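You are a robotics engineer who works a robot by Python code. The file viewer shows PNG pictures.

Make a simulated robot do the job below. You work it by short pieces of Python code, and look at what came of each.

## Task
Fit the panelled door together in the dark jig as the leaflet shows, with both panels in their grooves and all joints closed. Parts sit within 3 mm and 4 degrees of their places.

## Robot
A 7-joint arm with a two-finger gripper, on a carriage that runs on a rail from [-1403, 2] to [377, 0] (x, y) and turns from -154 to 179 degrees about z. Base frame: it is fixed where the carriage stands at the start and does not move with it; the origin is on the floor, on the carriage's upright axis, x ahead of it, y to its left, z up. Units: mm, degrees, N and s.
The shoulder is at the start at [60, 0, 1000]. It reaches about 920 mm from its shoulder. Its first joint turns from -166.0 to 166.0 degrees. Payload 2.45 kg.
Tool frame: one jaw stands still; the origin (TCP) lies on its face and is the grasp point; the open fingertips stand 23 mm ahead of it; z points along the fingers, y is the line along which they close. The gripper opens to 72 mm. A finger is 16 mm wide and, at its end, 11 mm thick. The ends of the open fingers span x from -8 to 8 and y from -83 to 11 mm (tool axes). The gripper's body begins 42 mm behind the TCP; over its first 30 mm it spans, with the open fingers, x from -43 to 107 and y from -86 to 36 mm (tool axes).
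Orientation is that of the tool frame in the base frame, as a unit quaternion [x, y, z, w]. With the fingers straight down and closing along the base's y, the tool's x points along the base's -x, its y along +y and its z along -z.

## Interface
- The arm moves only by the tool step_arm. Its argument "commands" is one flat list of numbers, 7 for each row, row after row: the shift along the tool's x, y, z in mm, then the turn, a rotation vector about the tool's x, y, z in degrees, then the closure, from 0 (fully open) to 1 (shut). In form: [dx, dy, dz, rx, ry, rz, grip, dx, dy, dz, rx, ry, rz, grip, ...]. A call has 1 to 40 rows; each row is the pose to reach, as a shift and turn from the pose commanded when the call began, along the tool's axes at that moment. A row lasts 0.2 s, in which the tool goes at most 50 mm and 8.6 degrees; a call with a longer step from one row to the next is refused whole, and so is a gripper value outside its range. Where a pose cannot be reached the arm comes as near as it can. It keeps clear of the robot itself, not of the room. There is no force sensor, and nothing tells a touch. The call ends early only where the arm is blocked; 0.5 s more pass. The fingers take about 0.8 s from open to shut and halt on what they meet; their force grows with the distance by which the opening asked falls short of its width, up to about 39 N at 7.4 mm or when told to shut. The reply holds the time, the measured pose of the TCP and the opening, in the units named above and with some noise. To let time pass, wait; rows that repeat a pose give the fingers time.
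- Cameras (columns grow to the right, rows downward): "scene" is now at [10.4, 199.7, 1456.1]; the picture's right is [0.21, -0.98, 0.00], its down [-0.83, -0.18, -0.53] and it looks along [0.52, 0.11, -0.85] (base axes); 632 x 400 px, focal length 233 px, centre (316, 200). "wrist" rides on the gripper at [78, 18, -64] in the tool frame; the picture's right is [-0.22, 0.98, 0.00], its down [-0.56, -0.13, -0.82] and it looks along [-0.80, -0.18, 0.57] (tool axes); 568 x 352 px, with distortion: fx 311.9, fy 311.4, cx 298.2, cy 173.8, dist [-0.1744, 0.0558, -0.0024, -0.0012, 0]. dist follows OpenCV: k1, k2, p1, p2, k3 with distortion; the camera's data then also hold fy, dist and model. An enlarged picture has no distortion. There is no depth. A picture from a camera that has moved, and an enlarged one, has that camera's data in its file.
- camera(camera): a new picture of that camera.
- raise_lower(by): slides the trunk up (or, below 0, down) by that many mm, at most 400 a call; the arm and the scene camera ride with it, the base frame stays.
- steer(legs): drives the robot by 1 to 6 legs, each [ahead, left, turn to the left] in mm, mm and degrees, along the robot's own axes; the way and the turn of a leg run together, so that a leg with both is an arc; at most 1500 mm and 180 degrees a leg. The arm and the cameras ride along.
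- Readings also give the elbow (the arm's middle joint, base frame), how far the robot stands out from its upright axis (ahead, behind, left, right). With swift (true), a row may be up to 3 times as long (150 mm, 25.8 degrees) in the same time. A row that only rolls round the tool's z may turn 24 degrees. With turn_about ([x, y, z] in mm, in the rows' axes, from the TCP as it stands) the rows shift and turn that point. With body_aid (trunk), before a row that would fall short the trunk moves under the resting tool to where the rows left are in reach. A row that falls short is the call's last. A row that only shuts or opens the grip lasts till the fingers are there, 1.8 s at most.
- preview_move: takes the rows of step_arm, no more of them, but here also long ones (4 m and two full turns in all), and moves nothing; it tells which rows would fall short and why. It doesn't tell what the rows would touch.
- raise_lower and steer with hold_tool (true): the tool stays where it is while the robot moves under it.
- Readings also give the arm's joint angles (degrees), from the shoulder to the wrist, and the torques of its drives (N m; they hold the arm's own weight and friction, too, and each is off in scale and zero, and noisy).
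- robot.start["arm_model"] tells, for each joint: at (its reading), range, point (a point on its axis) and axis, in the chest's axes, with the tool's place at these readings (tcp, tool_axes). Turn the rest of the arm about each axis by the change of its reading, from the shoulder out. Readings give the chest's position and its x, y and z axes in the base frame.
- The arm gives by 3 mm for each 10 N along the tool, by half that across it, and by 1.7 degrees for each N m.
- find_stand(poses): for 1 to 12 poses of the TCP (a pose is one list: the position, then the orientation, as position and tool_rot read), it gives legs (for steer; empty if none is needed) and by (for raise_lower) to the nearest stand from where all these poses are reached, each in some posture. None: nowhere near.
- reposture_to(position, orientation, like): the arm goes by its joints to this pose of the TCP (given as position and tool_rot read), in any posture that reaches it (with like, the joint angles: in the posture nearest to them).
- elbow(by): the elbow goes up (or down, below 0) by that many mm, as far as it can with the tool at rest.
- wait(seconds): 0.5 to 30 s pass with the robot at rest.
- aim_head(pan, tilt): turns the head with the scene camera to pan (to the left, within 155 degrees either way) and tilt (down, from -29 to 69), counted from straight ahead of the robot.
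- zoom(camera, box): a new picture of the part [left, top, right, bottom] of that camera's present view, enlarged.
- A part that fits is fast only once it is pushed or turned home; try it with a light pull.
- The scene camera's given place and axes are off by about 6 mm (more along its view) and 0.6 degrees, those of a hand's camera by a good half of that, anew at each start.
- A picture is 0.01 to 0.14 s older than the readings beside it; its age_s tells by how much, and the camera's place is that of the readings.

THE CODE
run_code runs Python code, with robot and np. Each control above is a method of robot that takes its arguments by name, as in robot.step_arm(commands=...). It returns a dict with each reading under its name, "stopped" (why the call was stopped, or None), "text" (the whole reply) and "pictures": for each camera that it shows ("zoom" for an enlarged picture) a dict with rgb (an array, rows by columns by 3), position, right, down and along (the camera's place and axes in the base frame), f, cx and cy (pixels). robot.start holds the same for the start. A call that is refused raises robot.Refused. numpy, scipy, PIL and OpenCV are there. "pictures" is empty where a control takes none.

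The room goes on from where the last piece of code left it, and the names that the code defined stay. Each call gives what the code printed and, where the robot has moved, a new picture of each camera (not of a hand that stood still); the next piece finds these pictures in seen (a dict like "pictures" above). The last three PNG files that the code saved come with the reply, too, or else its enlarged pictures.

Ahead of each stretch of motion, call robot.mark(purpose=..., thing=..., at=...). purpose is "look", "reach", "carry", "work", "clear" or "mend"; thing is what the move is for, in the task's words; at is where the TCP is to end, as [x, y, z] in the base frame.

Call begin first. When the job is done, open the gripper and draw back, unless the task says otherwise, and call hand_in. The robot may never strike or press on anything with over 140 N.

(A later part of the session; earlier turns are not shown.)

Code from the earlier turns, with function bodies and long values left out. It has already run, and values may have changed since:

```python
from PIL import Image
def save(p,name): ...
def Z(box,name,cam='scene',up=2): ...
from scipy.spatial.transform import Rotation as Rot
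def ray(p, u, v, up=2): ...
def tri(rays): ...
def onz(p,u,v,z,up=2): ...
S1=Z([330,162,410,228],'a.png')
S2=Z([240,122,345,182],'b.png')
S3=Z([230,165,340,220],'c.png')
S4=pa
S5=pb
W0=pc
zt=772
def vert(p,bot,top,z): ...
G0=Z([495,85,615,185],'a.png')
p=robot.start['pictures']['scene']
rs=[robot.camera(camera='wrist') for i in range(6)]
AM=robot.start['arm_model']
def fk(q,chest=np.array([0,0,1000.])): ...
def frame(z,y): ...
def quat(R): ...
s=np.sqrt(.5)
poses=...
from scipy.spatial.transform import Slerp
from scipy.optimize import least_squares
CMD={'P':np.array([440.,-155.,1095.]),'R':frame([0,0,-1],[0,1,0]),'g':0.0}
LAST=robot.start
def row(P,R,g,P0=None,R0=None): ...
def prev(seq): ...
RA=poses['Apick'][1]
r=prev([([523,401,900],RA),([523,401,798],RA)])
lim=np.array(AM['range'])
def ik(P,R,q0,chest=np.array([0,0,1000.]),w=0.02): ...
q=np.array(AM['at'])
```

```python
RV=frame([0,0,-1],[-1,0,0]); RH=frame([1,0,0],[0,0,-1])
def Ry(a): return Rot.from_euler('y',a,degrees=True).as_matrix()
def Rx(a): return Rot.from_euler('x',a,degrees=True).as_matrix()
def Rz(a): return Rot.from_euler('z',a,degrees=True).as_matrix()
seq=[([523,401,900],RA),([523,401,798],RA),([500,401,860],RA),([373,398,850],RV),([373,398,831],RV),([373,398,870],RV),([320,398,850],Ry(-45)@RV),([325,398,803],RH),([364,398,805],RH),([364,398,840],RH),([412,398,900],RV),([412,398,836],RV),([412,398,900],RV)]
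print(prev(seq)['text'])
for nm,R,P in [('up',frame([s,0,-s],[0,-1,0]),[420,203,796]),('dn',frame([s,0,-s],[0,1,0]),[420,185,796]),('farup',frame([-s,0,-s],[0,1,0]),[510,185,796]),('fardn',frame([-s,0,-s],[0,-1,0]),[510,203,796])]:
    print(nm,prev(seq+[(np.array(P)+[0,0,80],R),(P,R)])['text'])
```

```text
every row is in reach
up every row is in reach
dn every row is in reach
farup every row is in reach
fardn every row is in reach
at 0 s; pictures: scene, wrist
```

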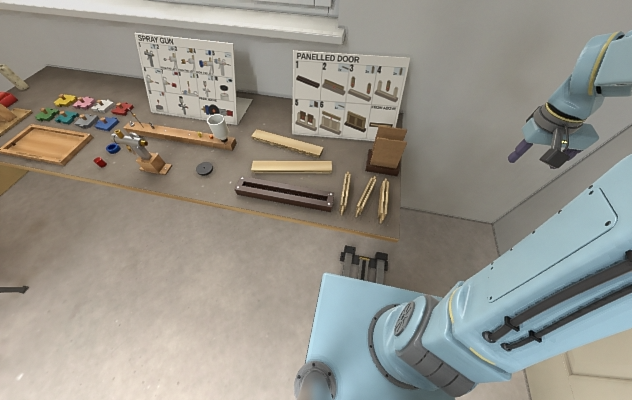

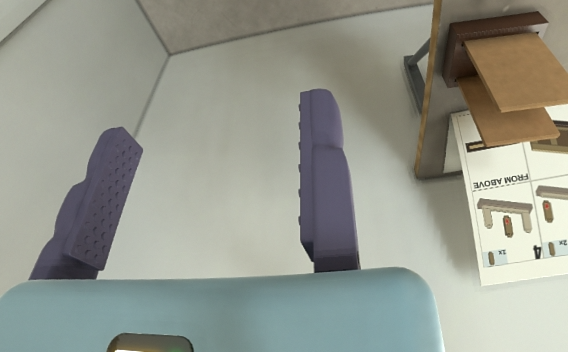

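```python
import pickle,time
def plan(wps,v=200.,w=38.,blend=0.35,minrows=2,ease=True):
    """wps: list of (P,R,g). Smooth, corner-rounded rows (base-frame poses)."""
    Ps=[CMD['P']]+[np.array(x[0],float) for x in wps]; Rs=[CMD['R']]+[x[1] for x in wps]
    gs=[CMD['g']]
    for x in wps: gs.append(gs[-1] if len(x)<3 or x[2] is None else x[2])
    T=[0]
    for i in range(len(wps)):
        vi=wps[i][3] if len(wps[i])>3 else v
        d=np.linalg.norm(Ps[i+1]-Ps[i]);a=np.degrees(Rot.from_matrix(Rs[i].T@Rs[i+1]).magnitude())
        T.append(T[-1]+max(d/vi,a/w,0.05))
    T=np.array(T);sl=Slerp(T,Rot.from_matrix(np.array(Rs)));Ps=np.array(Ps)
    h=min(blend,T[-1]/2) if ease else 0
    n=max(minrows,int(np.ceil((T[-1]+2*h)/0.2-1e-6)))
    out=[]
    for k in range(1,n+1):
        t=-h+(T[-1]+2*h)*k/n
        ts=np.clip(t+np.linspace(-h,h,21),0,T[-1])
        P=np.array([np.interp(ts,T,Ps[:,j]).mean() for j in range(3)])
        out.append((P,sl(ts).mean().as_matrix(),float(np.interp(ts,T,gs).mean())))
    out[-1]=(Ps[-1],Rs[-1],gs[-1])
    return out
LOG=[]
def run(rows,show=True,**kw):
    global LAST
    for i in range(0,len(rows),40):
        ch=rows[i:i+40];c=[]
        for P,R,g in ch: c+=row(P,R,min(1,max(0,g)))
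        r=robot.step_arm(commands=[float(x) for x in c],**kw);LAST=r
        CMD.update(P=np.array(ch[-1][0],float),R=ch[-1][1],g=ch[-1][2])
        Pm=np.array(r['position']);Rm=Rot.from_quat(r['tool_rot']).as_matrix()
        LOG.append(dict(cmd=dict(CMD),r={k:v for k,v in r.items() if k!='pictures'}))
        if show: print('t',r['t'],'pos',Pm,'err',Pm-CMD['P'],'rot err',np.degrees(Rot.from_matrix(Rm@CMD['R'].T).as_rotvec()),'w',r['width'],'\n q',r['joint angles'],'tq',r['joint torques'],'stopped',r['stopped'])
        if r['stopped']: print(r['text']);break
    return r
def chk(rows):
    c=[]
    idx=np.unique(np.linspace(0,len(rows)-1,min(40,len(rows))).round().astype(int))
    for i in idx: c+=row(*rows[i][:2],0)
    return robot.preview_move(commands=[float(x) for x in c])['text']
def go(wps,**kw):
    rows=plan(wps,**kw);t=chk(rows)
    if 'every row is in reach' not in t: print('NOT MOVED',t);return None
    return run(rows)
def grip(g,n=1): return run([(CMD['P'],CMD['R'],g)]*n)
def gw(w): return 1-w/72.
robot.mark(purpose='reach',thing='bottom rail',at=[523,401,798])
r=go([([475,40,1010],Rz(55)@CMD['R'],0)])
print(r['text']); print(r['pictures'].keys())
```

```text
t 2.7 pos [ 475.1   39.5 1009.8] err [ 0.1 -0.5 -0.2] rot err [0.1  0.05 0.18] w 71.9 
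 q [8.3, 16.8, 16.7, 115.7, -21.4, 56.4, -58.1] tq [0.03, -13.82, 1.02, -7.39, -0.1, 0.19, -0.07] stopped None
t: 2.7
position: [475.1, 39.5, 1009.8]
tool_rot: [-0.463, 0.886, 0.001, 0.0]
width: 71.9
joint angles: [8.3, 16.8, 16.7, 115.7, -21.4, 56.4, -58.1]
joint torques: [0.03, -13.82, 1.02, -7.39, -0.1, 0.19, -0.07]
elbow: [211.6, -9.3, 1378.4]
joints allow a turn about the tool's z of: [360.0, -150.0]
trunk travel left (down, up): [-483.0, 107.0]
robot x, y, heading: [-0.1, 2.7, -0.0]
stands out: [588.0, 1613.0, 231.0, 218.0]
chest position: [-0.9, -0.4, 1001.4]
chest axes: [[1.0, 0.0, -0.0001], [0.0, 1.0, 0.0], [0.0001, 0.0, 1.0]]
head pan, tilt: [12.1, 58.0]
dict_keys([])
at 3 s; pictures: scene, wrist
```

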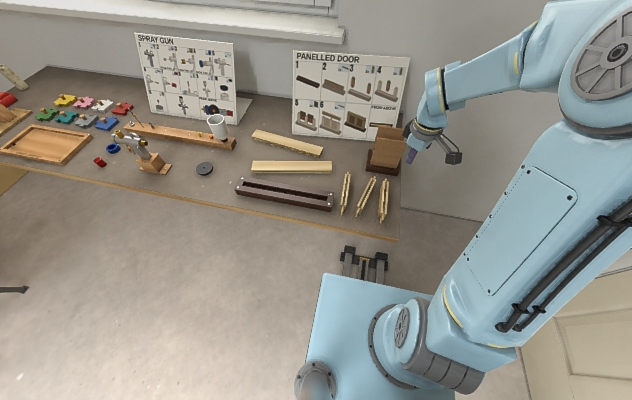

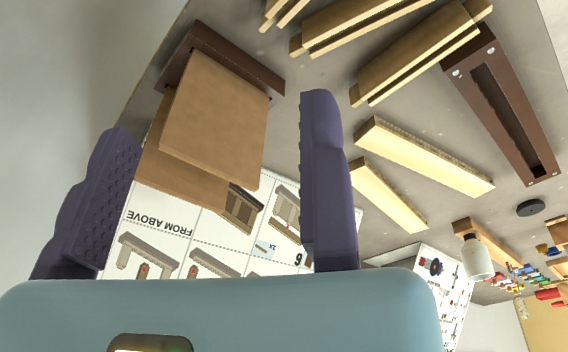

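```python
VIEWS={}
def snap(name,cam,box,show=None,up=2):
    p=robot.zoom(camera=cam,box=box)['pictures']['zoom']
    p=dict(p);p['cam']=cam;p['stop']=len(LOG);p['P']=np.array(LAST['position']);p['R']=Rot.from_quat(LAST['tool_rot']).as_matrix();p['cmd']=dict(CMD)
    VIEWS[name]=p
    if show:
        im=Image.fromarray(p['rgb']);im.resize((im.width*up,im.height*up),Image.LANCZOS).save(show)
    return p
for n,p in dict(S1=S1,S2=S2,S3=S3,S4=S4,S5=S5,W0=W0,G0=G0).items():
    p=dict(p);p['cam']='wrist' if n=='W0' else 'scene';p['stop']=0;p['P']=np.array(robot.start['position']);p['R']=Rot.from_quat(robot.start['tool_rot']).as_matrix();VIEWS[n]=p
snap('W1a','wrist',[335,15,568,245],'a.png');snap('W1b','wrist',[245,0,510,125],'b.png');snap('W1c','wrist',[125,10,320,215],'c.png')
g=snap('G1','scene',[385,105,480,175])
for n in ['W1a','W1b','W1c','G1']: print({k:v for k,v in VIEWS[n].items() if k in('position','along','f','cx','cy')})
```

```text
{'position': array([ 415.6,  -15.6, 1073.4]), 'along': array([ 0.6 ,  0.55, -0.58]), 'f': 413.6, 'cx': 107.7, 'cy': 241.7}
{'position': array([ 415.6,  -15.6, 1073.4]), 'along': array([ 0.6 ,  0.55, -0.58]), 'f': 597.7, 'cx': 107.5, 'cy': 410.7}
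{'position': array([ 415.6,  -15.6, 1073.4]), 'along': array([ 0.6 ,  0.55, -0.58]), 'f': 489.0, 'cx': 415.0, 'cy': 282.0}
{'position': array([  10.5,  199.8, 1456.1]), 'along': array([ 0.52,  0.11, -0.85]), 'f': 1331.0, 'cx': -349.7, 'cy': 542.9}
at 3 s; pictures: a.png, b.png, c.png
```

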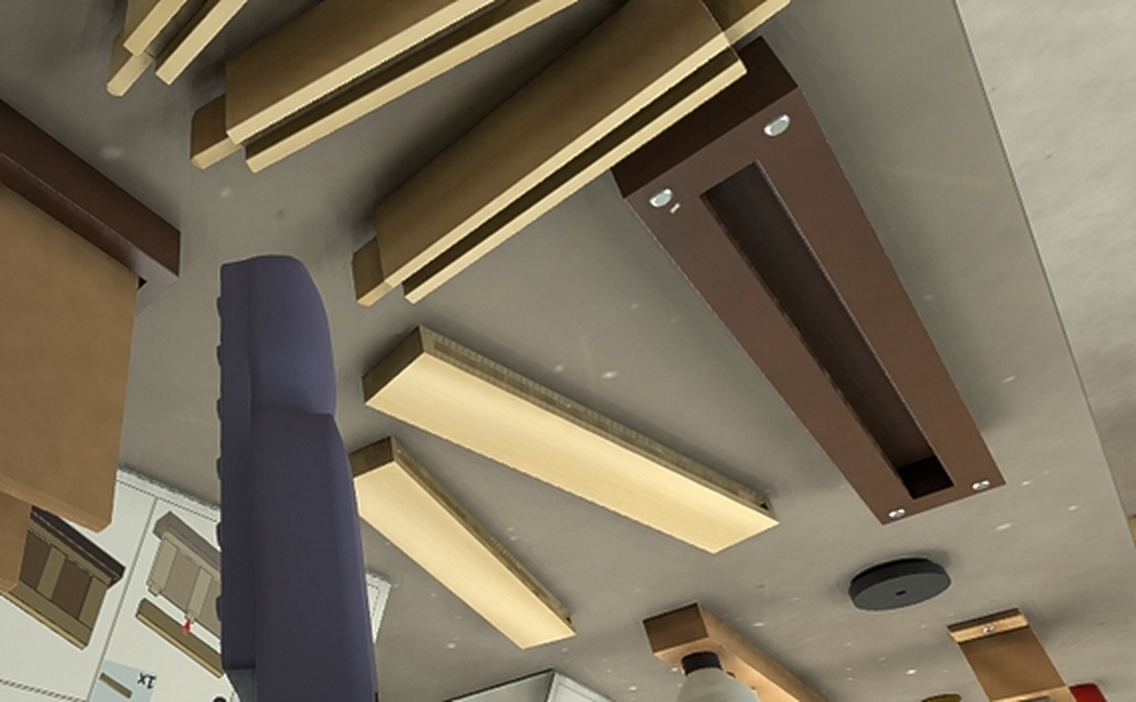

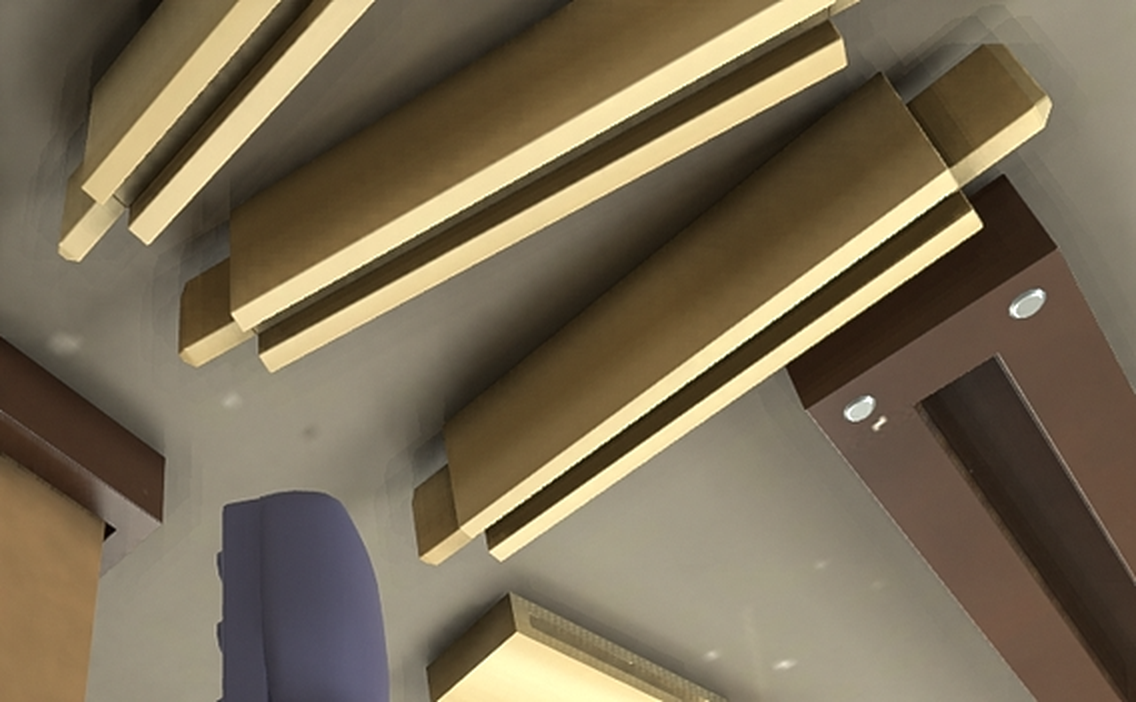

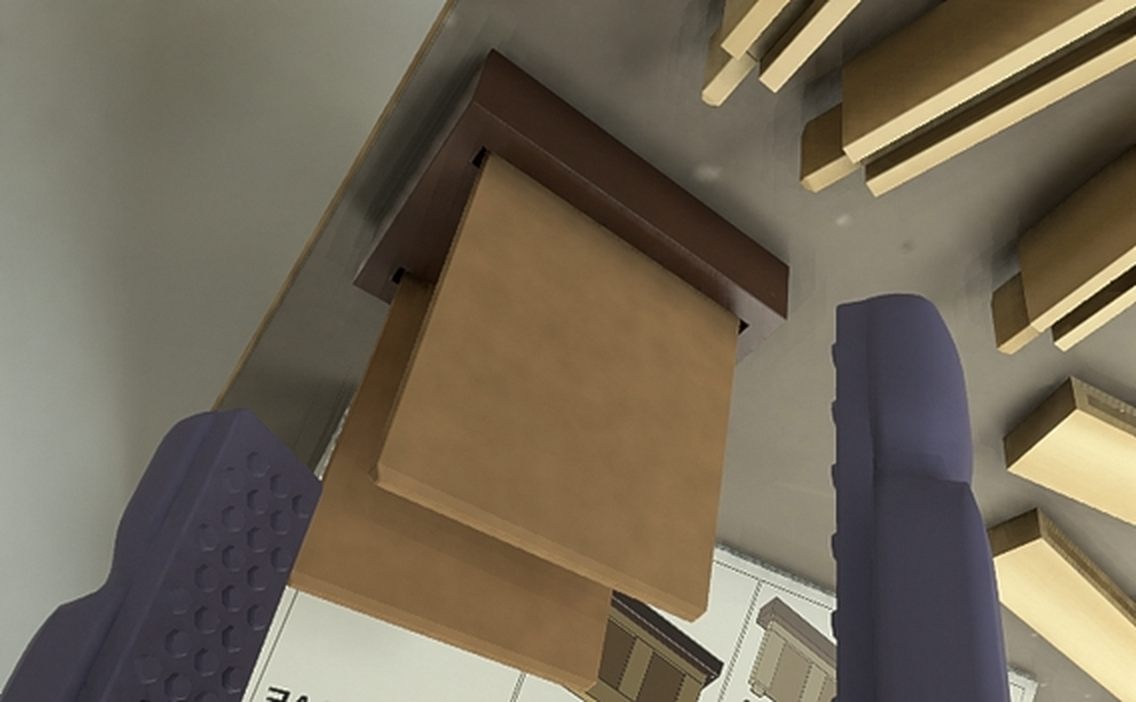

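```python
PAR={};PRI={}
def addp(n,v,sig=None):
    PAR[n]=float(v)
    if sig is not None: PRI[n]=(float(v),sig)
for c,st,sr in [('scene',5,.5),('wrist',3,.3)]:
    for k in 'xyz': addp(c+'_t'+k,0,st);addp(c+'_r'+k,0,sr)
addp('zt',772,30)
for n,v in dict(Wj=58,Lj=335,Hj=33,Ws=19.5,Ls=297,RL=295,RW=44,T=18,SL=127,SW=44,GW=7,GD=8,tN=18,tF=18,TW=28,TT=6,KW=95,KL=118,KH=27,PW=96,PT=6,PZ=148,RGL=279).items(): addp(n,v,10)
OBJ={}
def addobj(n,kind,x,y,yaw):
    OBJ[n]=kind;addp(n+'_x',x,30);addp(n+'_y',y,30);addp(n+'_a',yaw,10)
addobj('jig','jig',421,398,0);addobj('A','rail',545,406,11.7);addobj('B','rail',659,459,-8.3)
addobj('s1','stile',465,196,1.3);addobj('s2','stile',466,124,-15.4);addobj('s3','stile',462,65,-.4);addobj('rack','rack',644,77,0)
addobj('p1','panel',616,77,0);addobj('p2','panel',676,77,0)
def opose(n,Q):
    a=np.radians(Q[n+'_a']);c,s_=np.cos(a),np.sin(a)
    return np.array([Q[n+'_x'],Q[n+'_y'],Q['zt']]),np.array([[c,-s_,0],[s_,c,0],[0,0,1]])
def half(kind,Q):
    return {'jig':(Q['Wj']/2,Q['Lj']/2,Q['Hj']),'slot':(Q['Ws']/2,Q['Ls']/2,Q['Hj']),'rail':(Q['RW']/2,Q['RL']/2,Q['T']),'stile':(Q['SL']/2,Q['T']/2,Q['SW']),'rack':(Q['KW']/2,Q['KL']/2,Q['KH']),'panel':(Q['PT']/2,Q['PW']/2,Q['PZ'])}[kind]
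def corner(n,sx,sy,sz,Q,kind=None):
    h=half(kind or OBJ[n],Q);o,R=opose(n,Q);return o+R@np.array([sx*h[0],sy*h[1],sz*h[2]])
def camof(p,Q):
    Rc=np.column_stack([p['right'],p['down'],p['along']]);c=p['cam']
    u,_,vt=np.linalg.svd(Rc);Rc=u@vt
    pos=np.array(p['position'])+Rc@np.array([Q[c+'_t'+k] for k in 'xyz'])
    Rc=Rc@Rot.from_rotvec(np.radians([Q[c+'_r'+k] for k in 'xyz'])).as_matrix()
    k0='st%d_'%p['stop']
    if c=='wrist' and k0+'tx' in Q:
        dR=Rot.from_rotvec(np.radians([Q[k0+'r'+k] for k in 'xyz'])).as_matrix()
        pos=p['P']+dR@(pos-p['P'])+np.array([Q[k0+'t'+k] for k in 'xyz']);Rc=dR@Rc
    return pos,Rc
def proj(p,X,Q=None,cam=None):
    pos,Rc=cam if cam is not None else camof(p,PAR if Q is None else Q)
    Y=(np.atleast_2d(X)-pos)@Rc
    return np.column_stack([p['f']*Y[:,0]/Y[:,2]+p['cx'],p['f']*Y[:,1]/Y[:,2]+p['cy']])
def cray(p,u,v,up=2):
    if isinstance(p,str): p=VIEWS[p]
    pos,Rc=camof(p,PAR);d=Rc@np.array([(u/up-p['cx'])/p['f'],(v/up-p['cy'])/p['f'],1]);return pos,d/np.linalg.norm(d)
def cplane(p,u,v,pt,nrm,up=2):
    o,d=cray(p,u,v,up);return o+d*((np.array(pt)-o)@np.array(nrm))/(d@np.array(nrm))
def addstop(i):
    for k in 'xyz': addp('st%d_t%s'%(i,k),0,.4);addp('st%d_r%s'%(i,k),0,.1)
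addstop(0);addstop(1)
PTS=[]
def P_(view,obj,lst,kind=None):
    for sg,uv in lst: PTS.append((view,obj,sg,np.array(uv)/2,kind))
P_('S3','jig',[((-1,1,0),(81,425)),((-1,1,1),(49,362)),((-1,-1,0),(1160,627)),((-1,-1,1),(1166,569)),((1,-1,1),(1202,402)),((1,1,1),(125,210))])
P_('S3','jig',[((-1,1,1),(134,321)),((-1,-1,1),(1113,499)),((1,-1,1),(1126,444)),((1,1,1),(160,269))],'slot')
P_('S2','A',[((-1,1,0),(149,653)),((-1,1,1),(136,614)),((-1,-1,0),(1102,657)),((-1,-1,1),(1106,620)),((1,-1,1),(1102,510)),((1,1,1),(157,505))])
P_('S2','B',[((-1,1,0),(152,250)),((-1,1,1),(137,210)),((-1,-1,0),(953,474)),((-1,-1,1),(955,437)),((1,-1,1),(1002,344)),((1,1,1),(199,126))])
for n,qs in zip(['s1','s2','s3'],[[(274,515),(343,526),(397,152),(332,143)],[(478,533),(543,561),(709,214),(648,192)],[(762,614),(834,627),(862,238),(794,228)]]):
    P_('S1',n,list(zip([(-1,1,1),(-1,-1,1),(1,-1,1),(1,1,1)],qs)))
P_('S4','s1',[((-1,1,0),(99,375)),((-1,-1,0),(217,391))]);P_('S4','s3',[((-1,1,0),(947,551))])
P_('S5','rack',[((-1,1,0),(355,663)),((-1,1,1),(372,601)),((-1,-1,0),(755,728)),((-1,-1,1),(779,667)),((1,1,1),(399,387))])
P_('W0','rack',[((-1,1,0),(914,45)),((-1,1,1),(954,84)),((-1,-1,0),(581,112)),((-1,-1,1),(603,152)),((1,-1,1),(560,333)),((1,-1,0),(542,292))])
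P_('W1c','rack',[((-1,1,0),(789,268)),((-1,1,1),(787,317)),((-1,-1,0),(493,49)),((-1,-1,1),(473,99)),((1,-1,1),(354,284))])
P_('W1a','jig',[((-1,-1,0),(760,36)),((-1,-1,1),(798,87)),((1,-1,1),(624,198)),((1,1,1),(882,524)),((-1,1,1),(1005,484))])
P_('W1a','jig',[((-1,-1,1),(757,160)),((1,-1,1),(700,195)),((1,1,1),(913,499)),((-1,1,1),(954,485))],'slot')
P_('W1a','A',[((-1,-1,0),(421,325)),((-1,-1,1),(425,353)),((1,-1,1),(365,403)),((1,-1,0),(362,377)),((1,1,1),(712,553)),((-1,1,1),(779,522))])
P_('W1a','B',[((-1,-1,0),(390,436)),((-1,-1,1),(394,458)),((1,1,1),(522,648)),((-1,1,1),(576,635))])
P_('W1b','s1',[((-1,-1,0),(881,72)),((-1,1,1),(983,228)),((1,1,1),(501,561)),((1,-1,1),(461,526)),((1,-1,0),(445,428))])
P_('W1b','s2',[((-1,1,1),(847,63)),((1,1,1),(271,372)),((1,-1,1),(233,313)),((1,-1,0),(231,208))])
P_('W1b','s3',[((1,1,1),(149,245)),((1,-1,1),(82,187))])
def solve(resf,free,loss='soft_l1',fs=1.5):
    def F(x):
        Q=dict(PAR);Q.update(zip(free,x))
        return np.r_[resf(Q),[(Q[n]-PRI[n][0])/PRI[n][1] for n in free if n in PRI]]
    so=least_squares(F,[PAR[n] for n in free],loss=loss,f_scale=fs,x_scale='jac',max_nfev=40)
    PAR.update(zip(free,so.x));J=so.jac;sd=np.sqrt(np.diag(np.linalg.pinv(J.T@J)))
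    return dict(zip(free,sd)),so
def rpts(Q):
    cams={v:camof(VIEWS[v],Q) for v in set(x[0] for x in PTS)}
    return np.concatenate([(proj(VIEWS[v],corner(o,*sg,Q,k),cam=cams[v])[0]-uv)/0.6 for v,o,sg,uv,k in PTS])
sd,so=solve(rpts,list(PAR))
print('rms px',np.sqrt(np.mean((rpts(PAR)*.6)**2)))
print(', '.join('%s %.2f(%.2f)'%(n,PAR[n],sd[n]) for n in PAR))
```

```text
rms px 0.4259990635260586
scene_tx 5.26(3.32), scene_rx 0.59(0.12), scene_ty -0.93(2.51), scene_ry -0.04(0.18), scene_tz -1.42(3.75), scene_rz 0.14(0.22), wrist_tx -1.33(1.51), wrist_rx -0.30(0.13), wrist_ty 0.94(2.42), wrist_ry -0.10(0.22), wrist_tz 2.86(2.32), wrist_rz -0.17(0.17), zt 775.79(4.39), Wj 58.52(0.53), Lj 336.54(2.71), Hj 33.25(0.41), Ws 19.67(0.36), Ls 298.42(2.42), RL 297.12(2.38), RW 44.44(0.45), T 18.25(0.19), SL 128.37(1.03), SW 43.92(0.46), GW 7.00(10.00), GD 8.00(10.00), tN 18.00(10.00), tF 18.00(10.00), TW 28.00(10.00), TT 6.00(10.00), KW 88.72(0.79), KL 118.33(0.93), KH 28.31(0.41), PW 96.00(10.00), PT 6.00(10.00), PZ 148.00(10.00), RGL 279.00(10.00), jig_x 429.95(2.48), jig_y 395.48(3.63), jig_a -0.29(0.26), A_x 557.20(3.10), A_y 404.45(3.81), A_a 11.56(0.27), B_x 674.26(3.95), B_y 458.18(4.35), B_a -8.73(0.28), s1_x 473.94(2.11), s1_y 192.59(2.29), s1_a 1.29(0.28), s2_x 474.44(1.98), s2_y 120.91(1.90), s2_a -15.49(0.28), s3_x 470.07(1.89), s3_y 62.18(1.63), s3_a -0.61(0.28), rack_x 646.75(3.09), rack_y 72.57(2.12), rack_a -0.14(0.28), p1_x 616.00(30.00), p1_y 77.00(30.00), p1_a -0.00(10.00), p2_x 676.00(30.00), p2_y 77.00(30.00), p2_a 0.00(10.00), st0_tx -0.05(0.40), st0_rx -0.04(0.10), st0_ty -0.05(0.40), st0_ry 0.01(0.10), st0_tz -0.10(0.40), st0_rz -0.02(0.09), st1_tx 0.03(0.40), st1_rx 0.04(0.09), st1_ty 0.09(0.40), st1_ry -0.01(0.09), st1_tz 0.08(0.40), st1_rz 0.03(0.09)
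at 3 s; pictures: none, as the robot has not moved
```

```python
r=go([([520,290,905],Rz(8)@RV,0)])
addstop(len(LOG))
snap('W2a','wrist',[290,0,568,250],'a.png');snap('W2b','wrist',[90,0,340,260],'b.png');snap('G2','scene',[270,100,370,190],'c.png')
```

```text
t 5.3 pos [519.9 290.4 905.5] err [-0.1  0.4  0.5] rot err [-0.15 -0.17 -0.13] w 71.9 
 q [-16.6, 41.6, 23.8, 95.5, -36.3, 55.4, -62.8] tq [0.41, -21.7, 2.5, -6.12, -0.06, 0.03, 0.0] stopped None
at 5 s; pictures: scene, wrist, a.png, b.png, c.png
```

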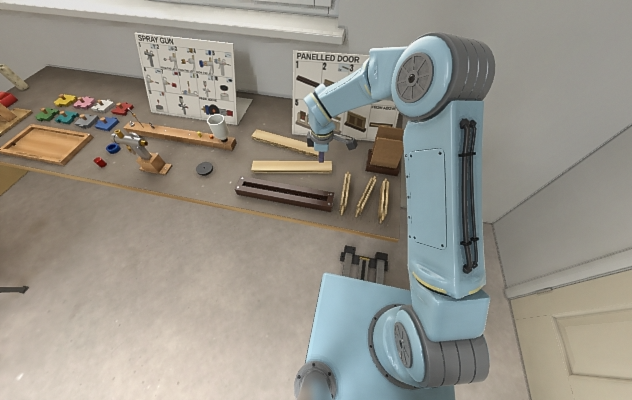

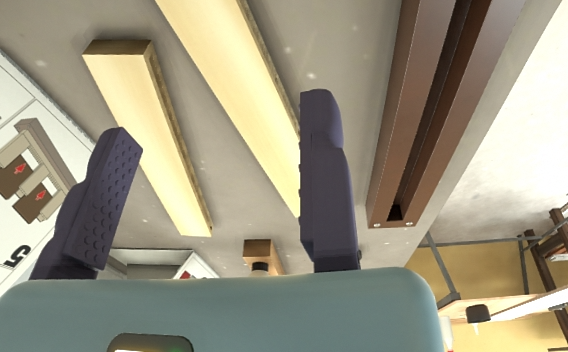

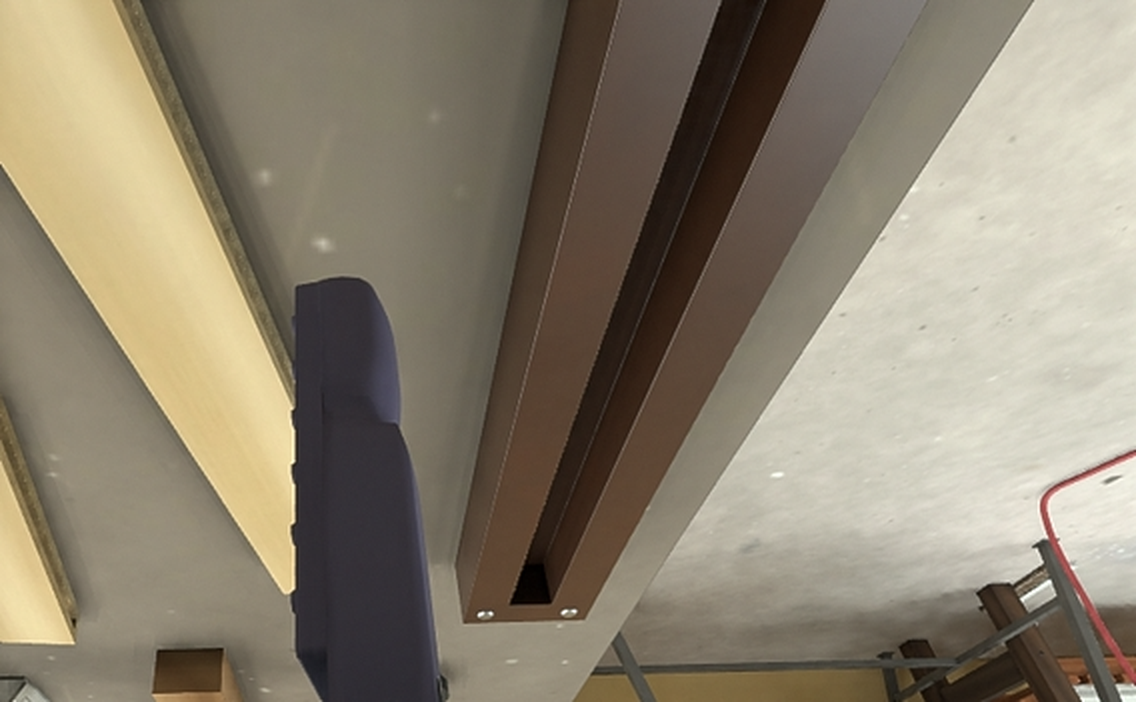

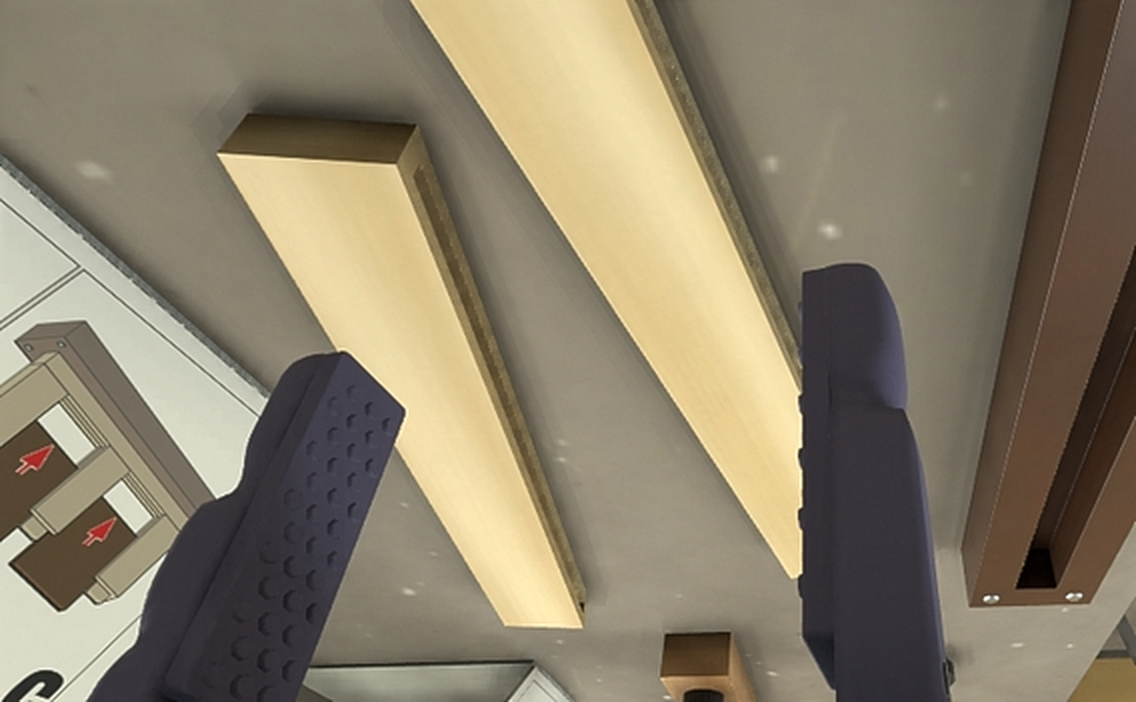

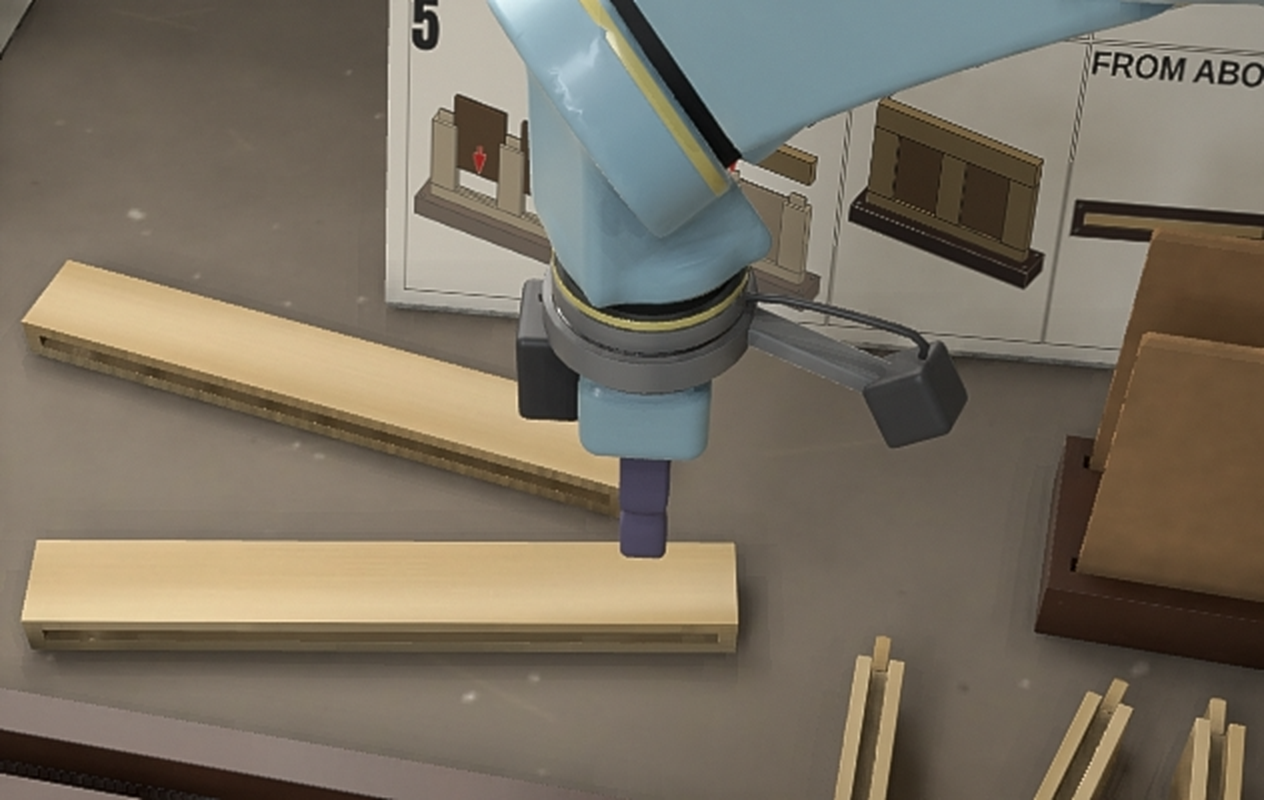

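```python
from scipy.ndimage import map_coordinates,gaussian_filter
from PIL import ImageDraw
P_('W2a','jig',[((1,1,1),(464,623)),((-1,1,1),(586,619)),((1,1,0),(456,566))]);P_('W2a','jig',[((1,1,1),(510,605)),((-1,1,1),(552,603))],'slot')
P_('W2b','B',[((1,-1,1),(217,153)),((1,-1,0),(248,113)),((-1,-1,0),(417,124)),((-1,-1,1),(397,163)),((1,1,1),(505,626)),((-1,1,1),(582,628))])
P_('W2b','A',[((1,1,1),(791,577))])
FING=[('W2b',(8,-71.9,23),(346,351)),('W2b',(-8,-71.9,23),(407,410)),('W2b',(8,0,23),(803,272)),('W1c',(8,-71.9,23),(249,407)),('W1c',(-8,-71.9,23),(323,481)),('W1c',(8,0,23),(837,305))]
def wcam_tool(Q=None):
    # wrist camera pose in the tool frame (corrected)
    Q=PAR if Q is None else Q
    Rc=WR0;pos=WP0+Rc@np.array([Q['wrist_t'+k] for k in 'xyz'])
    return pos,Rc@Rot.from_rotvec(np.radians([Q['wrist_r'+k] for k in 'xyz'])).as_matrix()
tp=[];tr=[]
for n in ['W0','W1a','W2a']:
    p=VIEWS[n];tp.append(p['R'].T@(p['position']-p['P']));tr.append(p['R'].T@np.column_stack([p['right'],p['down'],p['along']]))
print(np.array(tp));WP0=np.mean(tp,0);WR0=Rot.from_matrix(np.array(tr)).mean().as_matrix();print(WR0)
sd,so=solve(rpts,list(PAR))
def rep(sd,skip=('st',)): print(', '.join('%s %.2f(%.2f)'%(n,PAR[n],sd[n]) for n in sd if not (n[:2]=='st' and n[2].isdigit()) and not(n in PRI and sd[n]>.97*PRI[n][1])))
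rep(sd)
for v,X,uv in FING: print(proj(VIEWS[v],np.array(X),cam=wcam_tool())*2,uv)
```

```text
[[ 78.9   17.2  -64.4 ]
 [ 79.15  17.5  -63.64]
 [ 79.69  17.07 -65.21]]
[[-0.22 -0.56 -0.8 ]
 [ 0.98 -0.13 -0.18]
 [-0.   -0.82  0.57]]
scene_tx 5.23(2.28), scene_rx 0.55(0.11), scene_ty 0.90(2.17), scene_ry -0.19(0.16), scene_tz -3.35(2.98), scene_rz -0.04(0.19), wrist_tx 0.10(1.29), wrist_rx -0.18(0.11), wrist_ty 0.57(2.38), wrist_ry 0.08(0.21), wrist_tz 2.65(2.02), wrist_rz -0.28(0.15), zt 775.44(3.28), Wj 58.64(0.34), Lj 336.97(1.55), Hj 33.25(0.34), Ws 19.67(0.31), Ls 298.81(1.40), RL 297.45(1.35), RW 44.42(0.31), T 18.28(0.14), SL 128.45(0.57), SW 43.92(0.34), KW 88.60(0.55), KL 118.35(0.53), KH 28.35(0.37), jig_x 426.67(1.50), jig_y 397.12(1.60), jig_a -0.06(0.22), A_x 553.92(1.86), A_y 406.56(1.86), A_a 11.77(0.24), B_x 670.85(2.35), B_y 460.85(2.27), B_a -8.55(0.24), s1_x 471.49(1.24), s1_y 194.14(1.21), s1_a 1.50(0.25), s2_x 472.30(1.22), s2_y 122.40(1.16), s2_a -15.27(0.25), s3_x 468.15(1.23), s3_y 63.59(1.15), s3_a -0.37(0.25), rack_x 644.74(1.83), rack_y 74.73(1.65), rack_a 0.06(0.25)
[[347.59 335.03]] (346, 351)
[[410.4  398.89]] (407, 410)
[[787.41 257.81]] (803, 272)
[[247.85 387.09]] (249, 407)
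[[329.21 469.81]] (323, 481)
[[817.57 287.07]] (837, 305)
at 5 s; pictures: none, as the robot has not moved
```

```python
for n in ['W0','W1a','W2a']:
    p=VIEWS[n];c=p.get('cmd',dict(P=np.array([440.,-155.,1095.]),R=frame([0,0,-1],[0,1,0])))
    Rc=c['R'].T@np.column_stack([p['right'],p['down'],p['along']])
    print(c['R'].T@(p['position']-c['P']),np.degrees(Rot.from_matrix(Rc@WR0.T).as_rotvec()))
def boxedges(h,z0=0,c=(0,0)):
    hx,hy,H=h;E=[]
    for sx in(-1,1):
        for sy in(-1,1): E.append(((c[0]+sx*hx,c[1]+sy*hy,z0),(c[0]+sx*hx,c[1]+sy*hy,H)))
    for z in(z0,H):
        for s_ in(-1,1):
            E.append(((c[0]+s_*hx,c[1]-hy,z),(c[0]+s_*hx,c[1]+hy,z)));E.append(((c[0]-hx,c[1]+s_*hy,z),(c[0]+hx,c[1]+s_*hy,z)))
    return E
def ledges(kind,Q):
    h=half(kind,Q);E=boxedges(h)
    if kind=='jig': E+=boxedges(half('slot',Q))[8:]
    if kind=='panel': E=[e for e in E[:4]]+E[8:]
    return np.array(E,float)
def lboxes(kind,Q):
    h=half(kind,Q);B=[((-h[0],-h[1],0),(h[0],h[1],h[2]))]
    if kind=='stile': B.append(((-h[0]-Q['tN'],-Q['TT']/2,Q['GD']),(h[0]+Q['tF'],Q['TT']/2,h[2]-Q['GD'])))
    return np.array(B,float)
def hitbox(o,X,lo,hi,eps=.5):
    d=X-o
    with np.errstate(divide='ignore',invalid='ignore'):
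        t1=(lo+eps-o)/d;t2=(hi-eps-o)/d
    tn=np.minimum(t1,t2).max(1);tf=np.maximum(t1,t2).min(1)
    return (tn<tf)&(tn<1)&(tf>0)
def gboxes(w):
    return np.array([((-11,-3,-45),(11,16,26)),((-11,-w-16,-45),(11,-w+3,26)),((-46,-90,-200),(28,40,-39)),((-50,-50,-260),(50,50,-70)),((20,-10,-110),(110,45,-40))],float)
def visible(p,X,objs,Q=None,posef=None):
    Q=PAR if Q is None else Q;posef=posef or opose
    o,_=camof(p,Q);ok=np.ones(len(X),bool)
    for n in objs:
        t,R=posef(n,Q)
        for lo,hi in lboxes(OBJ[n],Q): ok&=~hitbox(R.T@(o-t),(X-t)@R,lo,hi)
    gb=gboxes(p.get('w',72))
    for lo,hi in (gb[:3] if p['cam']=='wrist' else gb): ok&=~hitbox(p['R'].T@(o-p['P']),(X-p['P'])@p['R'],lo,hi,0)
    return ok
def search(p,uv,nrm,tan,rad,thr=3.):
    if 'sm' not in p: p['sm']=[gaussian_filter(p['rgb'][:,:,c].astype(float),.7) for c in range(3)]
    ss=np.arange(-rad-1,rad+1.01,.25);prof=0
    for tt in(-2,-1,0,1,2):
        xy=uv[:,None,:]+ss[None,:,None]*nrm[:,None,:]+tt*tan[:,None,:]
        prof=prof+np.stack([map_coordinates(im,[xy[...,1]-.5,xy[...,0]-.5],order=1,mode='nearest') for im in p['sm']],-1)/5
    g=np.linalg.norm(prof[:,4:]-prof[:,:-4],axis=-1);s2=ss[2:-2]
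    out=np.full(len(uv),np.nan)
    for i in range(len(uv)):
        gi=g[i];k=np.where((gi[1:-1]>=gi[:-2])&(gi[1:-1]>gi[2:])&(gi[1:-1]>thr))[0]+1
        if len(k)==0: continue
        k=k[np.argmax(gi[k]*np.exp(-.5*(s2[k]/(rad*.8))**2))]
        de=gi[k-1]-2*gi[k]+gi[k+1];out[i]=s2[k]+(.125*(gi[k-1]-gi[k+1])/de if de<0 else 0)
    return out
def measure(view,objs,occl,rad=2.5,step=10,posef=None,edgef=None,mask=None):
    p=VIEWS[view];H,W=p['rgb'].shape[:2];res=[];posef=posef or opose;edgef=edgef or ledges;cam=camof(p,PAR)
    for n in objs:
        t,R=posef(n,PAR);E=edgef(OBJ[n],PAR)@R.T+t
        for i,(a,b) in enumerate(E):
            L=np.linalg.norm(b-a)
            if L<4: continue
            ts=np.linspace(2/L,1-2/L,max(3,int(L/2)));X=a+ts[:,None]*(b-a)
            fr=(X-cam[0])@cam[1][:,2]>20
            uv=proj(p,X,cam=cam);uv2=proj(p,X+(b-a)/L*.1,cam=cam)
            ok=fr&visible(p,X,occl,posef=posef)&(uv[:,0]>5)&(uv[:,0]<W-5)&(uv[:,1]>5)&(uv[:,1]<H-5)
            if mask is not None: ok&=mask(uv)
            idx=[]
            for j in np.where(ok)[0]:
                if not idx or np.linalg.norm(uv[j]-uv[idx[-1]])>step: idx.append(j)
            if len(idx)<2: continue
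            uv=uv[idx];tan=uv2[idx]-uv;tan/=np.linalg.norm(tan,axis=1)[:,None];nrm=tan[:,::-1]*[1,-1]
            d=search(p,uv,nrm,tan,rad);m=~np.isnan(d)
            if m.sum()<2: continue
            res.append(dict(view=view,obj=n,e=i,t=ts[idx][m],uv=(uv+d[:,None]*nrm)[m],n=nrm[m]))
    return res
def redges(M,Q,posef=None,edgef=None,raw=False):
    posef=posef or opose;edgef=edgef or ledges
    cams={v:camof(VIEWS[v],Q) for v in set(m['view'] for m in M)};Es={}
    for n in set(m['obj'] for m in M):
        t,R=posef(n,Q);Es[n]=edgef(OBJ[n],Q)@R.T+t
    out=[]
    for m in M:
        a,b=Es[m['obj']][m['e']];uv=proj(VIEWS[m['view']],a+m['t'][:,None]*(b-a),cam=cams[m['view']])
        d=((uv-m['uv'])*m['n']).sum(1)
        out.append(d if raw else d/(0.3*np.sqrt(max(1,len(d)/3))))
    return out if raw else np.concatenate(out)
def overlay(view,objs,name,M=None,posef=None,edgef=None,occl=None,up=2):
    p=VIEWS[view];im=Image.fromarray(p['rgb']);im=im.resize((im.width*up,im.height*up),Image.LANCZOS);d=ImageDraw.Draw(im);posef=posef or opose;edgef=edgef or ledges;cam=camof(p,PAR)
    for n in objs:
        t,R=posef(n,PAR)
        for a,b in edgef(OBJ[n],PAR)@R.T+t:
            X=a+np.linspace(0,1,max(3,int(np.linalg.norm(b-a))))[:,None]*(b-a);ok=visible(p,X,objs if occl is None else occl,posef=posef)&((X-cam[0])@cam[1][:,2]>20)
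            for u,v in proj(p,X[ok],cam=cam)*up: d.point((u-.5,v-.5),fill=(255,0,0))
    for m in M or []:
        if m['view']==view:
            for u,v in m['uv']*up: d.ellipse((u-1.5,v-1.5,u+.5,v+.5),fill=(0,255,0))
    im.save(name)
def rfing(Q):
    cam=wcam_tool(Q)
    return np.concatenate([(proj(VIEWS[v],np.array(X),cam=cam)[0]-np.array(uv)/2)/(VIEWS[v]['f']*.8/120) for v,X,uv in FING])
sd,so=solve(lambda Q:np.r_[rpts(Q),rfing(Q)],list(PAR));rep(sd)
ALL=['jig','A','B','s1','s2','s3','rack'];OCC=ALL+['p1','p2']
PAR['p1_x']=618;PAR['p2_x']=678;PAR['p1_y']=PAR['p2_y']=75
CV=['S1','S2','S3','S4','S5','W0','W1a','W1b','W1c','W2a','W2b']
for it in range(2):
    M=sum([measure(v,ALL,OCC) for v in CV],[])
    sd,so=solve(lambda Q:np.r_[redges(M,Q),rpts(Q)*.5,rfing(Q)],list(PAR))
rep(sd);rr=np.concatenate(redges(M,PAR,raw=True));print(len(rr),np.median(abs(rr)),rfing(PAR))
overlay('W1a',OCC,'a.png',M);overlay('S1',OCC,'b.png',M)
```

```text
[ 79.6  17.5 -64.5] [-0.07 -0.   -0.1 ]
[ 79.62  16.77 -63.4 ] [ 0.02  0.09 -0.1 ]
[ 79.04  17.47 -65.9 ] [0.1  0.04 0.16]
scene_tx 5.28(2.29), scene_rx 0.51(0.11), scene_ty 1.73(1.67), scene_ry -0.23(0.14), scene_tz -2.59(1.82), scene_rz -0.06(0.11), wrist_tx -1.57(0.62), wrist_rx -0.20(0.11), wrist_ty -2.04(0.46), wrist_ry 0.15(0.14), wrist_tz 5.46(0.95), wrist_rz -0.25(0.10), zt 770.47(1.57), Wj 58.91(0.31), Lj 338.76(1.18), Hj 33.50(0.31), Ws 19.76(0.31), Ls 300.40(1.08), RL 298.98(1.04), RW 44.63(0.28), T 18.37(0.13), SL 129.03(0.48), SW 44.16(0.32), KW 88.97(0.51), KL 118.92(0.42), KH 28.48(0.37), jig_x 427.83(0.83), jig_y 398.60(1.26), jig_a -0.02(0.14), A_x 555.69(1.03), A_y 408.16(1.37), A_a 11.79(0.15), B_x 673.13(1.34), B_y 462.79(1.62), B_a -8.52(0.16), s1_x 473.00(0.78), s1_y 194.58(0.76), s1_a 1.53(0.18), s2_x 473.87(0.81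), s2_y 122.48(0.62), s2_a -15.24(0.18), s3_x 469.72(0.85), s3_y 63.38(0.54), s3_a -0.32(0.19), rack_x 647.04(1.31), rack_y 74.72(0.71), rack_a 0.08(0.17)
scene_tx 0.39(1.05), scene_rx 0.68(0.03), scene_ty 4.07(0.78), scene_ry 0.09(0.07), scene_tz -2.18(1.35), scene_rz 0.01(0.10), wrist_tx -0.93(0.64), wrist_rx -0.15(0.08), wrist_ty -1.84(0.44), wrist_ry 0.01(0.11), wrist_tz 5.10(0.94), wrist_rz -0.24(0.09), zt 770.38(1.46), Wj 59.45(0.18), Lj 338.75(1.01), Hj 33.31(0.13), Ws 19.93(0.09), Ls 300.28(0.90), RL 298.99(0.89), RW 44.85(0.15), T 18.72(0.06), SL 129.80(0.39), SW 44.07(0.15), KW 89.56(0.30), KL 119.30(0.35), KH 29.23(0.13), jig_x 428.08(0.66), jig_y 399.10(1.11), jig_a -0.15(0.12), A_x 556.02(0.83), A_y 407.91(1.27), A_a 11.80(0.12), B_x 673.65(1.08), B_y 462.26(1.57), B_a -8.66(0.12), s1_x 472.97(0.69), s1_y 194.94(0.66), s1_a 1.22(0.12), s2_x 473.87(0.75), s2_y 123.11(0.53), s2_a -15.34(0.12), s3_x 469.56(0.81), s3_y 63.68(0.48), s3_a -0.60(0.12), rack_x 646.90(1.23), rack_y 74.44(0.65), rack_a -0.06(0.13)
2704 0.16811788213612078 [ 0.03 -0.49  0.66  0.45 -1.51 -0.25 -0.46 -0.37  0.94  0.94 -1.39 -0.19]
at 5 s; pictures: a.png, b.png
```

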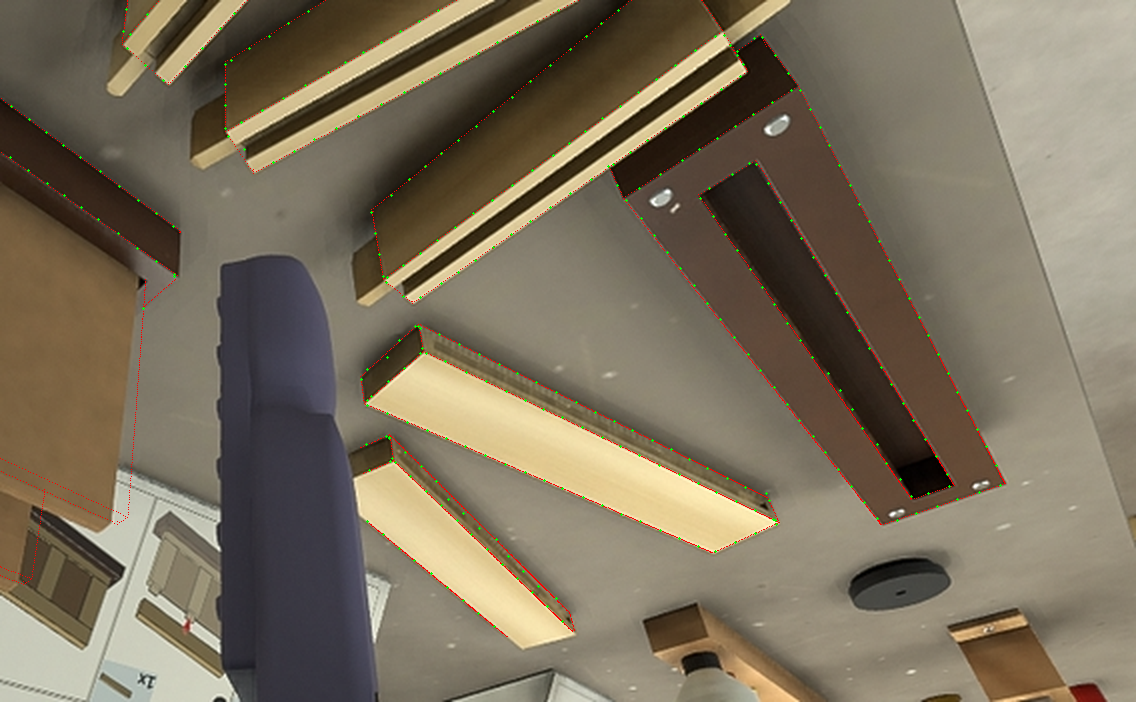

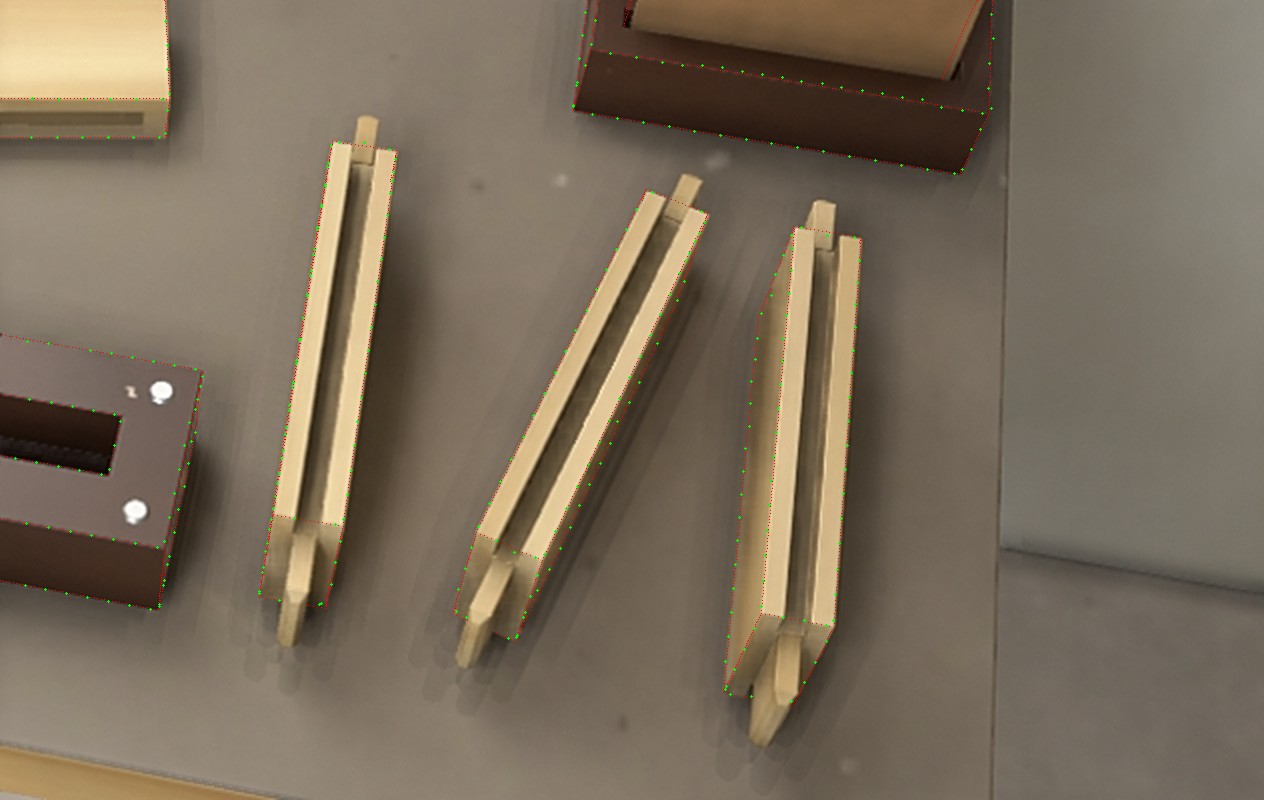

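```python
def loc(n,X): o,R=opose(n,PAR);return R.T@(X-o)
def onlocal(view,n,uv,axis,val):
    o,R=opose(n,PAR);return loc(n,cplane(view,*uv,o+R[:,axis]*val,R[:,axis]))
print('s1 W1b near tenon',[onlocal('W1b','s1',q,1,-3) for q in [(905,102),(978,45),(1003,44),(1043,98),(952,168)]])
print('s1 W1b far tenon',[onlocal('W1b','s1',q,1,-3) for q in [(448,463),(414,490),(420,556),(458,528)]])
print('s2 W1b far tenon',[onlocal('W1b','s2',q,1,-3) for q in [(230,258),(186,280),(180,297),(180,352),(232,320)]])
for n,qs in dict(s1=[(368,118),(365,163),(303,535),(295,595)],s2=[(692,177),(674,221),(503,560),(478,620)],s3=[(824,202),(823,249),(791,634),(786,702)]).items():
    print(n,[onlocal('S1',n,q,2,36) for q in qs])
print('groove',[onlocal('S4','s3',q,2,PAR['SW']) for q in [(1015,403),(1055,410),(1106,420),(1148,427)]])
print('rail groove',[onlocal('S2','A',q,0,-PAR['RW']/2) for q in [(164,627),(170,643),(1081,632),(1080,646)]])
print('rail groove B',[onlocal('S2','B',q,0,-PAR['RW']/2) for q in [(159,227),(165,243),(933,444),(932,458)]])
z=PAR['zt']
print('edge',[cplane(v,*q,[0,0,z],[0,0,1]) for v,q in [('S3',(0,557)),('S3',(1264,790)),('W1a',(955,0)),('W1a',(1128,536)),('W2a',(1033,0)),('W2a',(575,698))]])
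print('slot floor',[onlocal('W2a','jig',q,0,-PAR['Ws']/2) for q in [(768,0),(545,563),(650,305)]],[onlocal('W2a','jig',q,1,PAR['Ls']/2) for q in [(545,563),(525,563)]])
Q=PAR;print(Q['RL'],Q['Ls'])
```

```text
s1 W1b near tenon [array([-65.32,  -3.  ,   6.43]), array([-81.15,  -3.  ,   6.51]), array([-84.4 ,  -3.  ,  12.02]), array([-83.82,  -3.  ,  35.71]), array([-65.55,  -3.  ,  36.58])]
s1 W1b far tenon [array([68.86, -3.  ,  7.46]), array([82.14, -3.  ,  7.62]), array([83.23, -3.  , 35.74]), array([69.13, -3.  , 35.71])]
s2 W1b far tenon [array([68.85, -3.  ,  7.59]), array([82.25, -3.  ,  5.65]), array([83.97, -3.  , 11.93]), array([83.39, -3.  , 36.18]), array([68.41, -3.  , 35.11])]
s1 [array([82.56,  0.21, 36.  ]), array([65.47, -0.89, 36.  ]), array([-64.55,   0.74,  36.  ]), array([-83.42,   0.46,  36.  ])]
s2 [array([82.41,  0.01, 36.  ]), array([64.66, -0.85, 36.  ]), array([-64.45,   0.74,  36.  ]), array([-84.66,  -0.23,  36.  ])]
s3 [array([82.58,  0.32, 36.  ]), array([65.29, -0.45, 36.  ]), array([-64.32,  -0.06,  36.  ]), array([-84.94,  -0.16,  36.  ])]
groove [array([-64.84,   9.21,  44.07]), array([-64.74,   3.57,  44.07]), array([-64.79,  -3.63,  44.07]), array([-64.62,  -9.53,  44.07])]
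rail groove [array([-22.42, 141.85,  12.91]), array([-22.42, 141.72,   5.18]), array([ -22.42, -142.06,   12.55]), array([ -22.42, -142.1 ,    5.77])]
rail groove B [array([-22.42, 142.04,  13.03]), array([-22.42, 141.49,   5.98]), array([ -22.42, -142.07,   13.01]), array([ -22.42, -141.77,    6.37])]
edge [array([349.18, 573.2 , 770.38]), array([352.2 , 191.71, 770.38]), array([348.55, 265.69, 770.38]), array([351.99, 781.07, 770.38]), array([349.72, 305.98, 770.38]), array([350.75, 777.57, 770.38])]
slot floor [array([  -9.97, -103.75,   12.56]), array([ -9.97, 146.88,  12.87]), array([ -9.97, -18.34,  14.29])] [array([-10.92, 150.14,  11.08]), array([ -1.3 , 150.14,  10.71])]
298.9854786452006 300.2791463572752
at 5 s; pictures: none, as the robot has not moved
```

```python
for n in PRI:
    if n[:2]=='st' and n[2].isdigit() and '_t' in n: PRI[n]=(0,.6)
def addstop(i):
    for k in 'xyz': addp('st%d_t%s'%(i,k),0,.6);addp('st%d_r%s'%(i,k),0,.1)
PAR.update(tN=19,tF=19,TW=29.5,GD=7.4)
def wpt(n,l): o,R=opose(n,PAR);return o+R@np.array(l,float)
RA=Rz(PAR['A_a'])@RV
r=go([(wpt('A',[-24.5,-10,90]),RA,gw(62)),(wpt('A',[-24.5,0,60]),RA,gw(60))],v=160)
addstop(len(LOG))
def snapw(name,cam,box,show=None): p=snap(name,cam,box,show);p['w']=LAST['width'];return p
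snapw('W3a','wrist',[290,0,568,260],'a.png');snapw('W3b','wrist',[60,0,340,260],'b.png');snapw('G3','scene',[235,115,340,185],'c.png')
```

```text
t 7.5 pos [532.  403.4 830.5] err [-0.03  0.5   0.12] rot err [-0.16 -0.02 -0.35] w 60.9 
 q [-28.6, 57.0, 21.7, 76.9, -39.7, 59.3, -60.9] tq [-0.2, -24.61, 3.11, -7.03, -0.1, 0.22, -0.12] stopped None
at 7 s; pictures: scene, wrist, a.png, b.png, c.png
```

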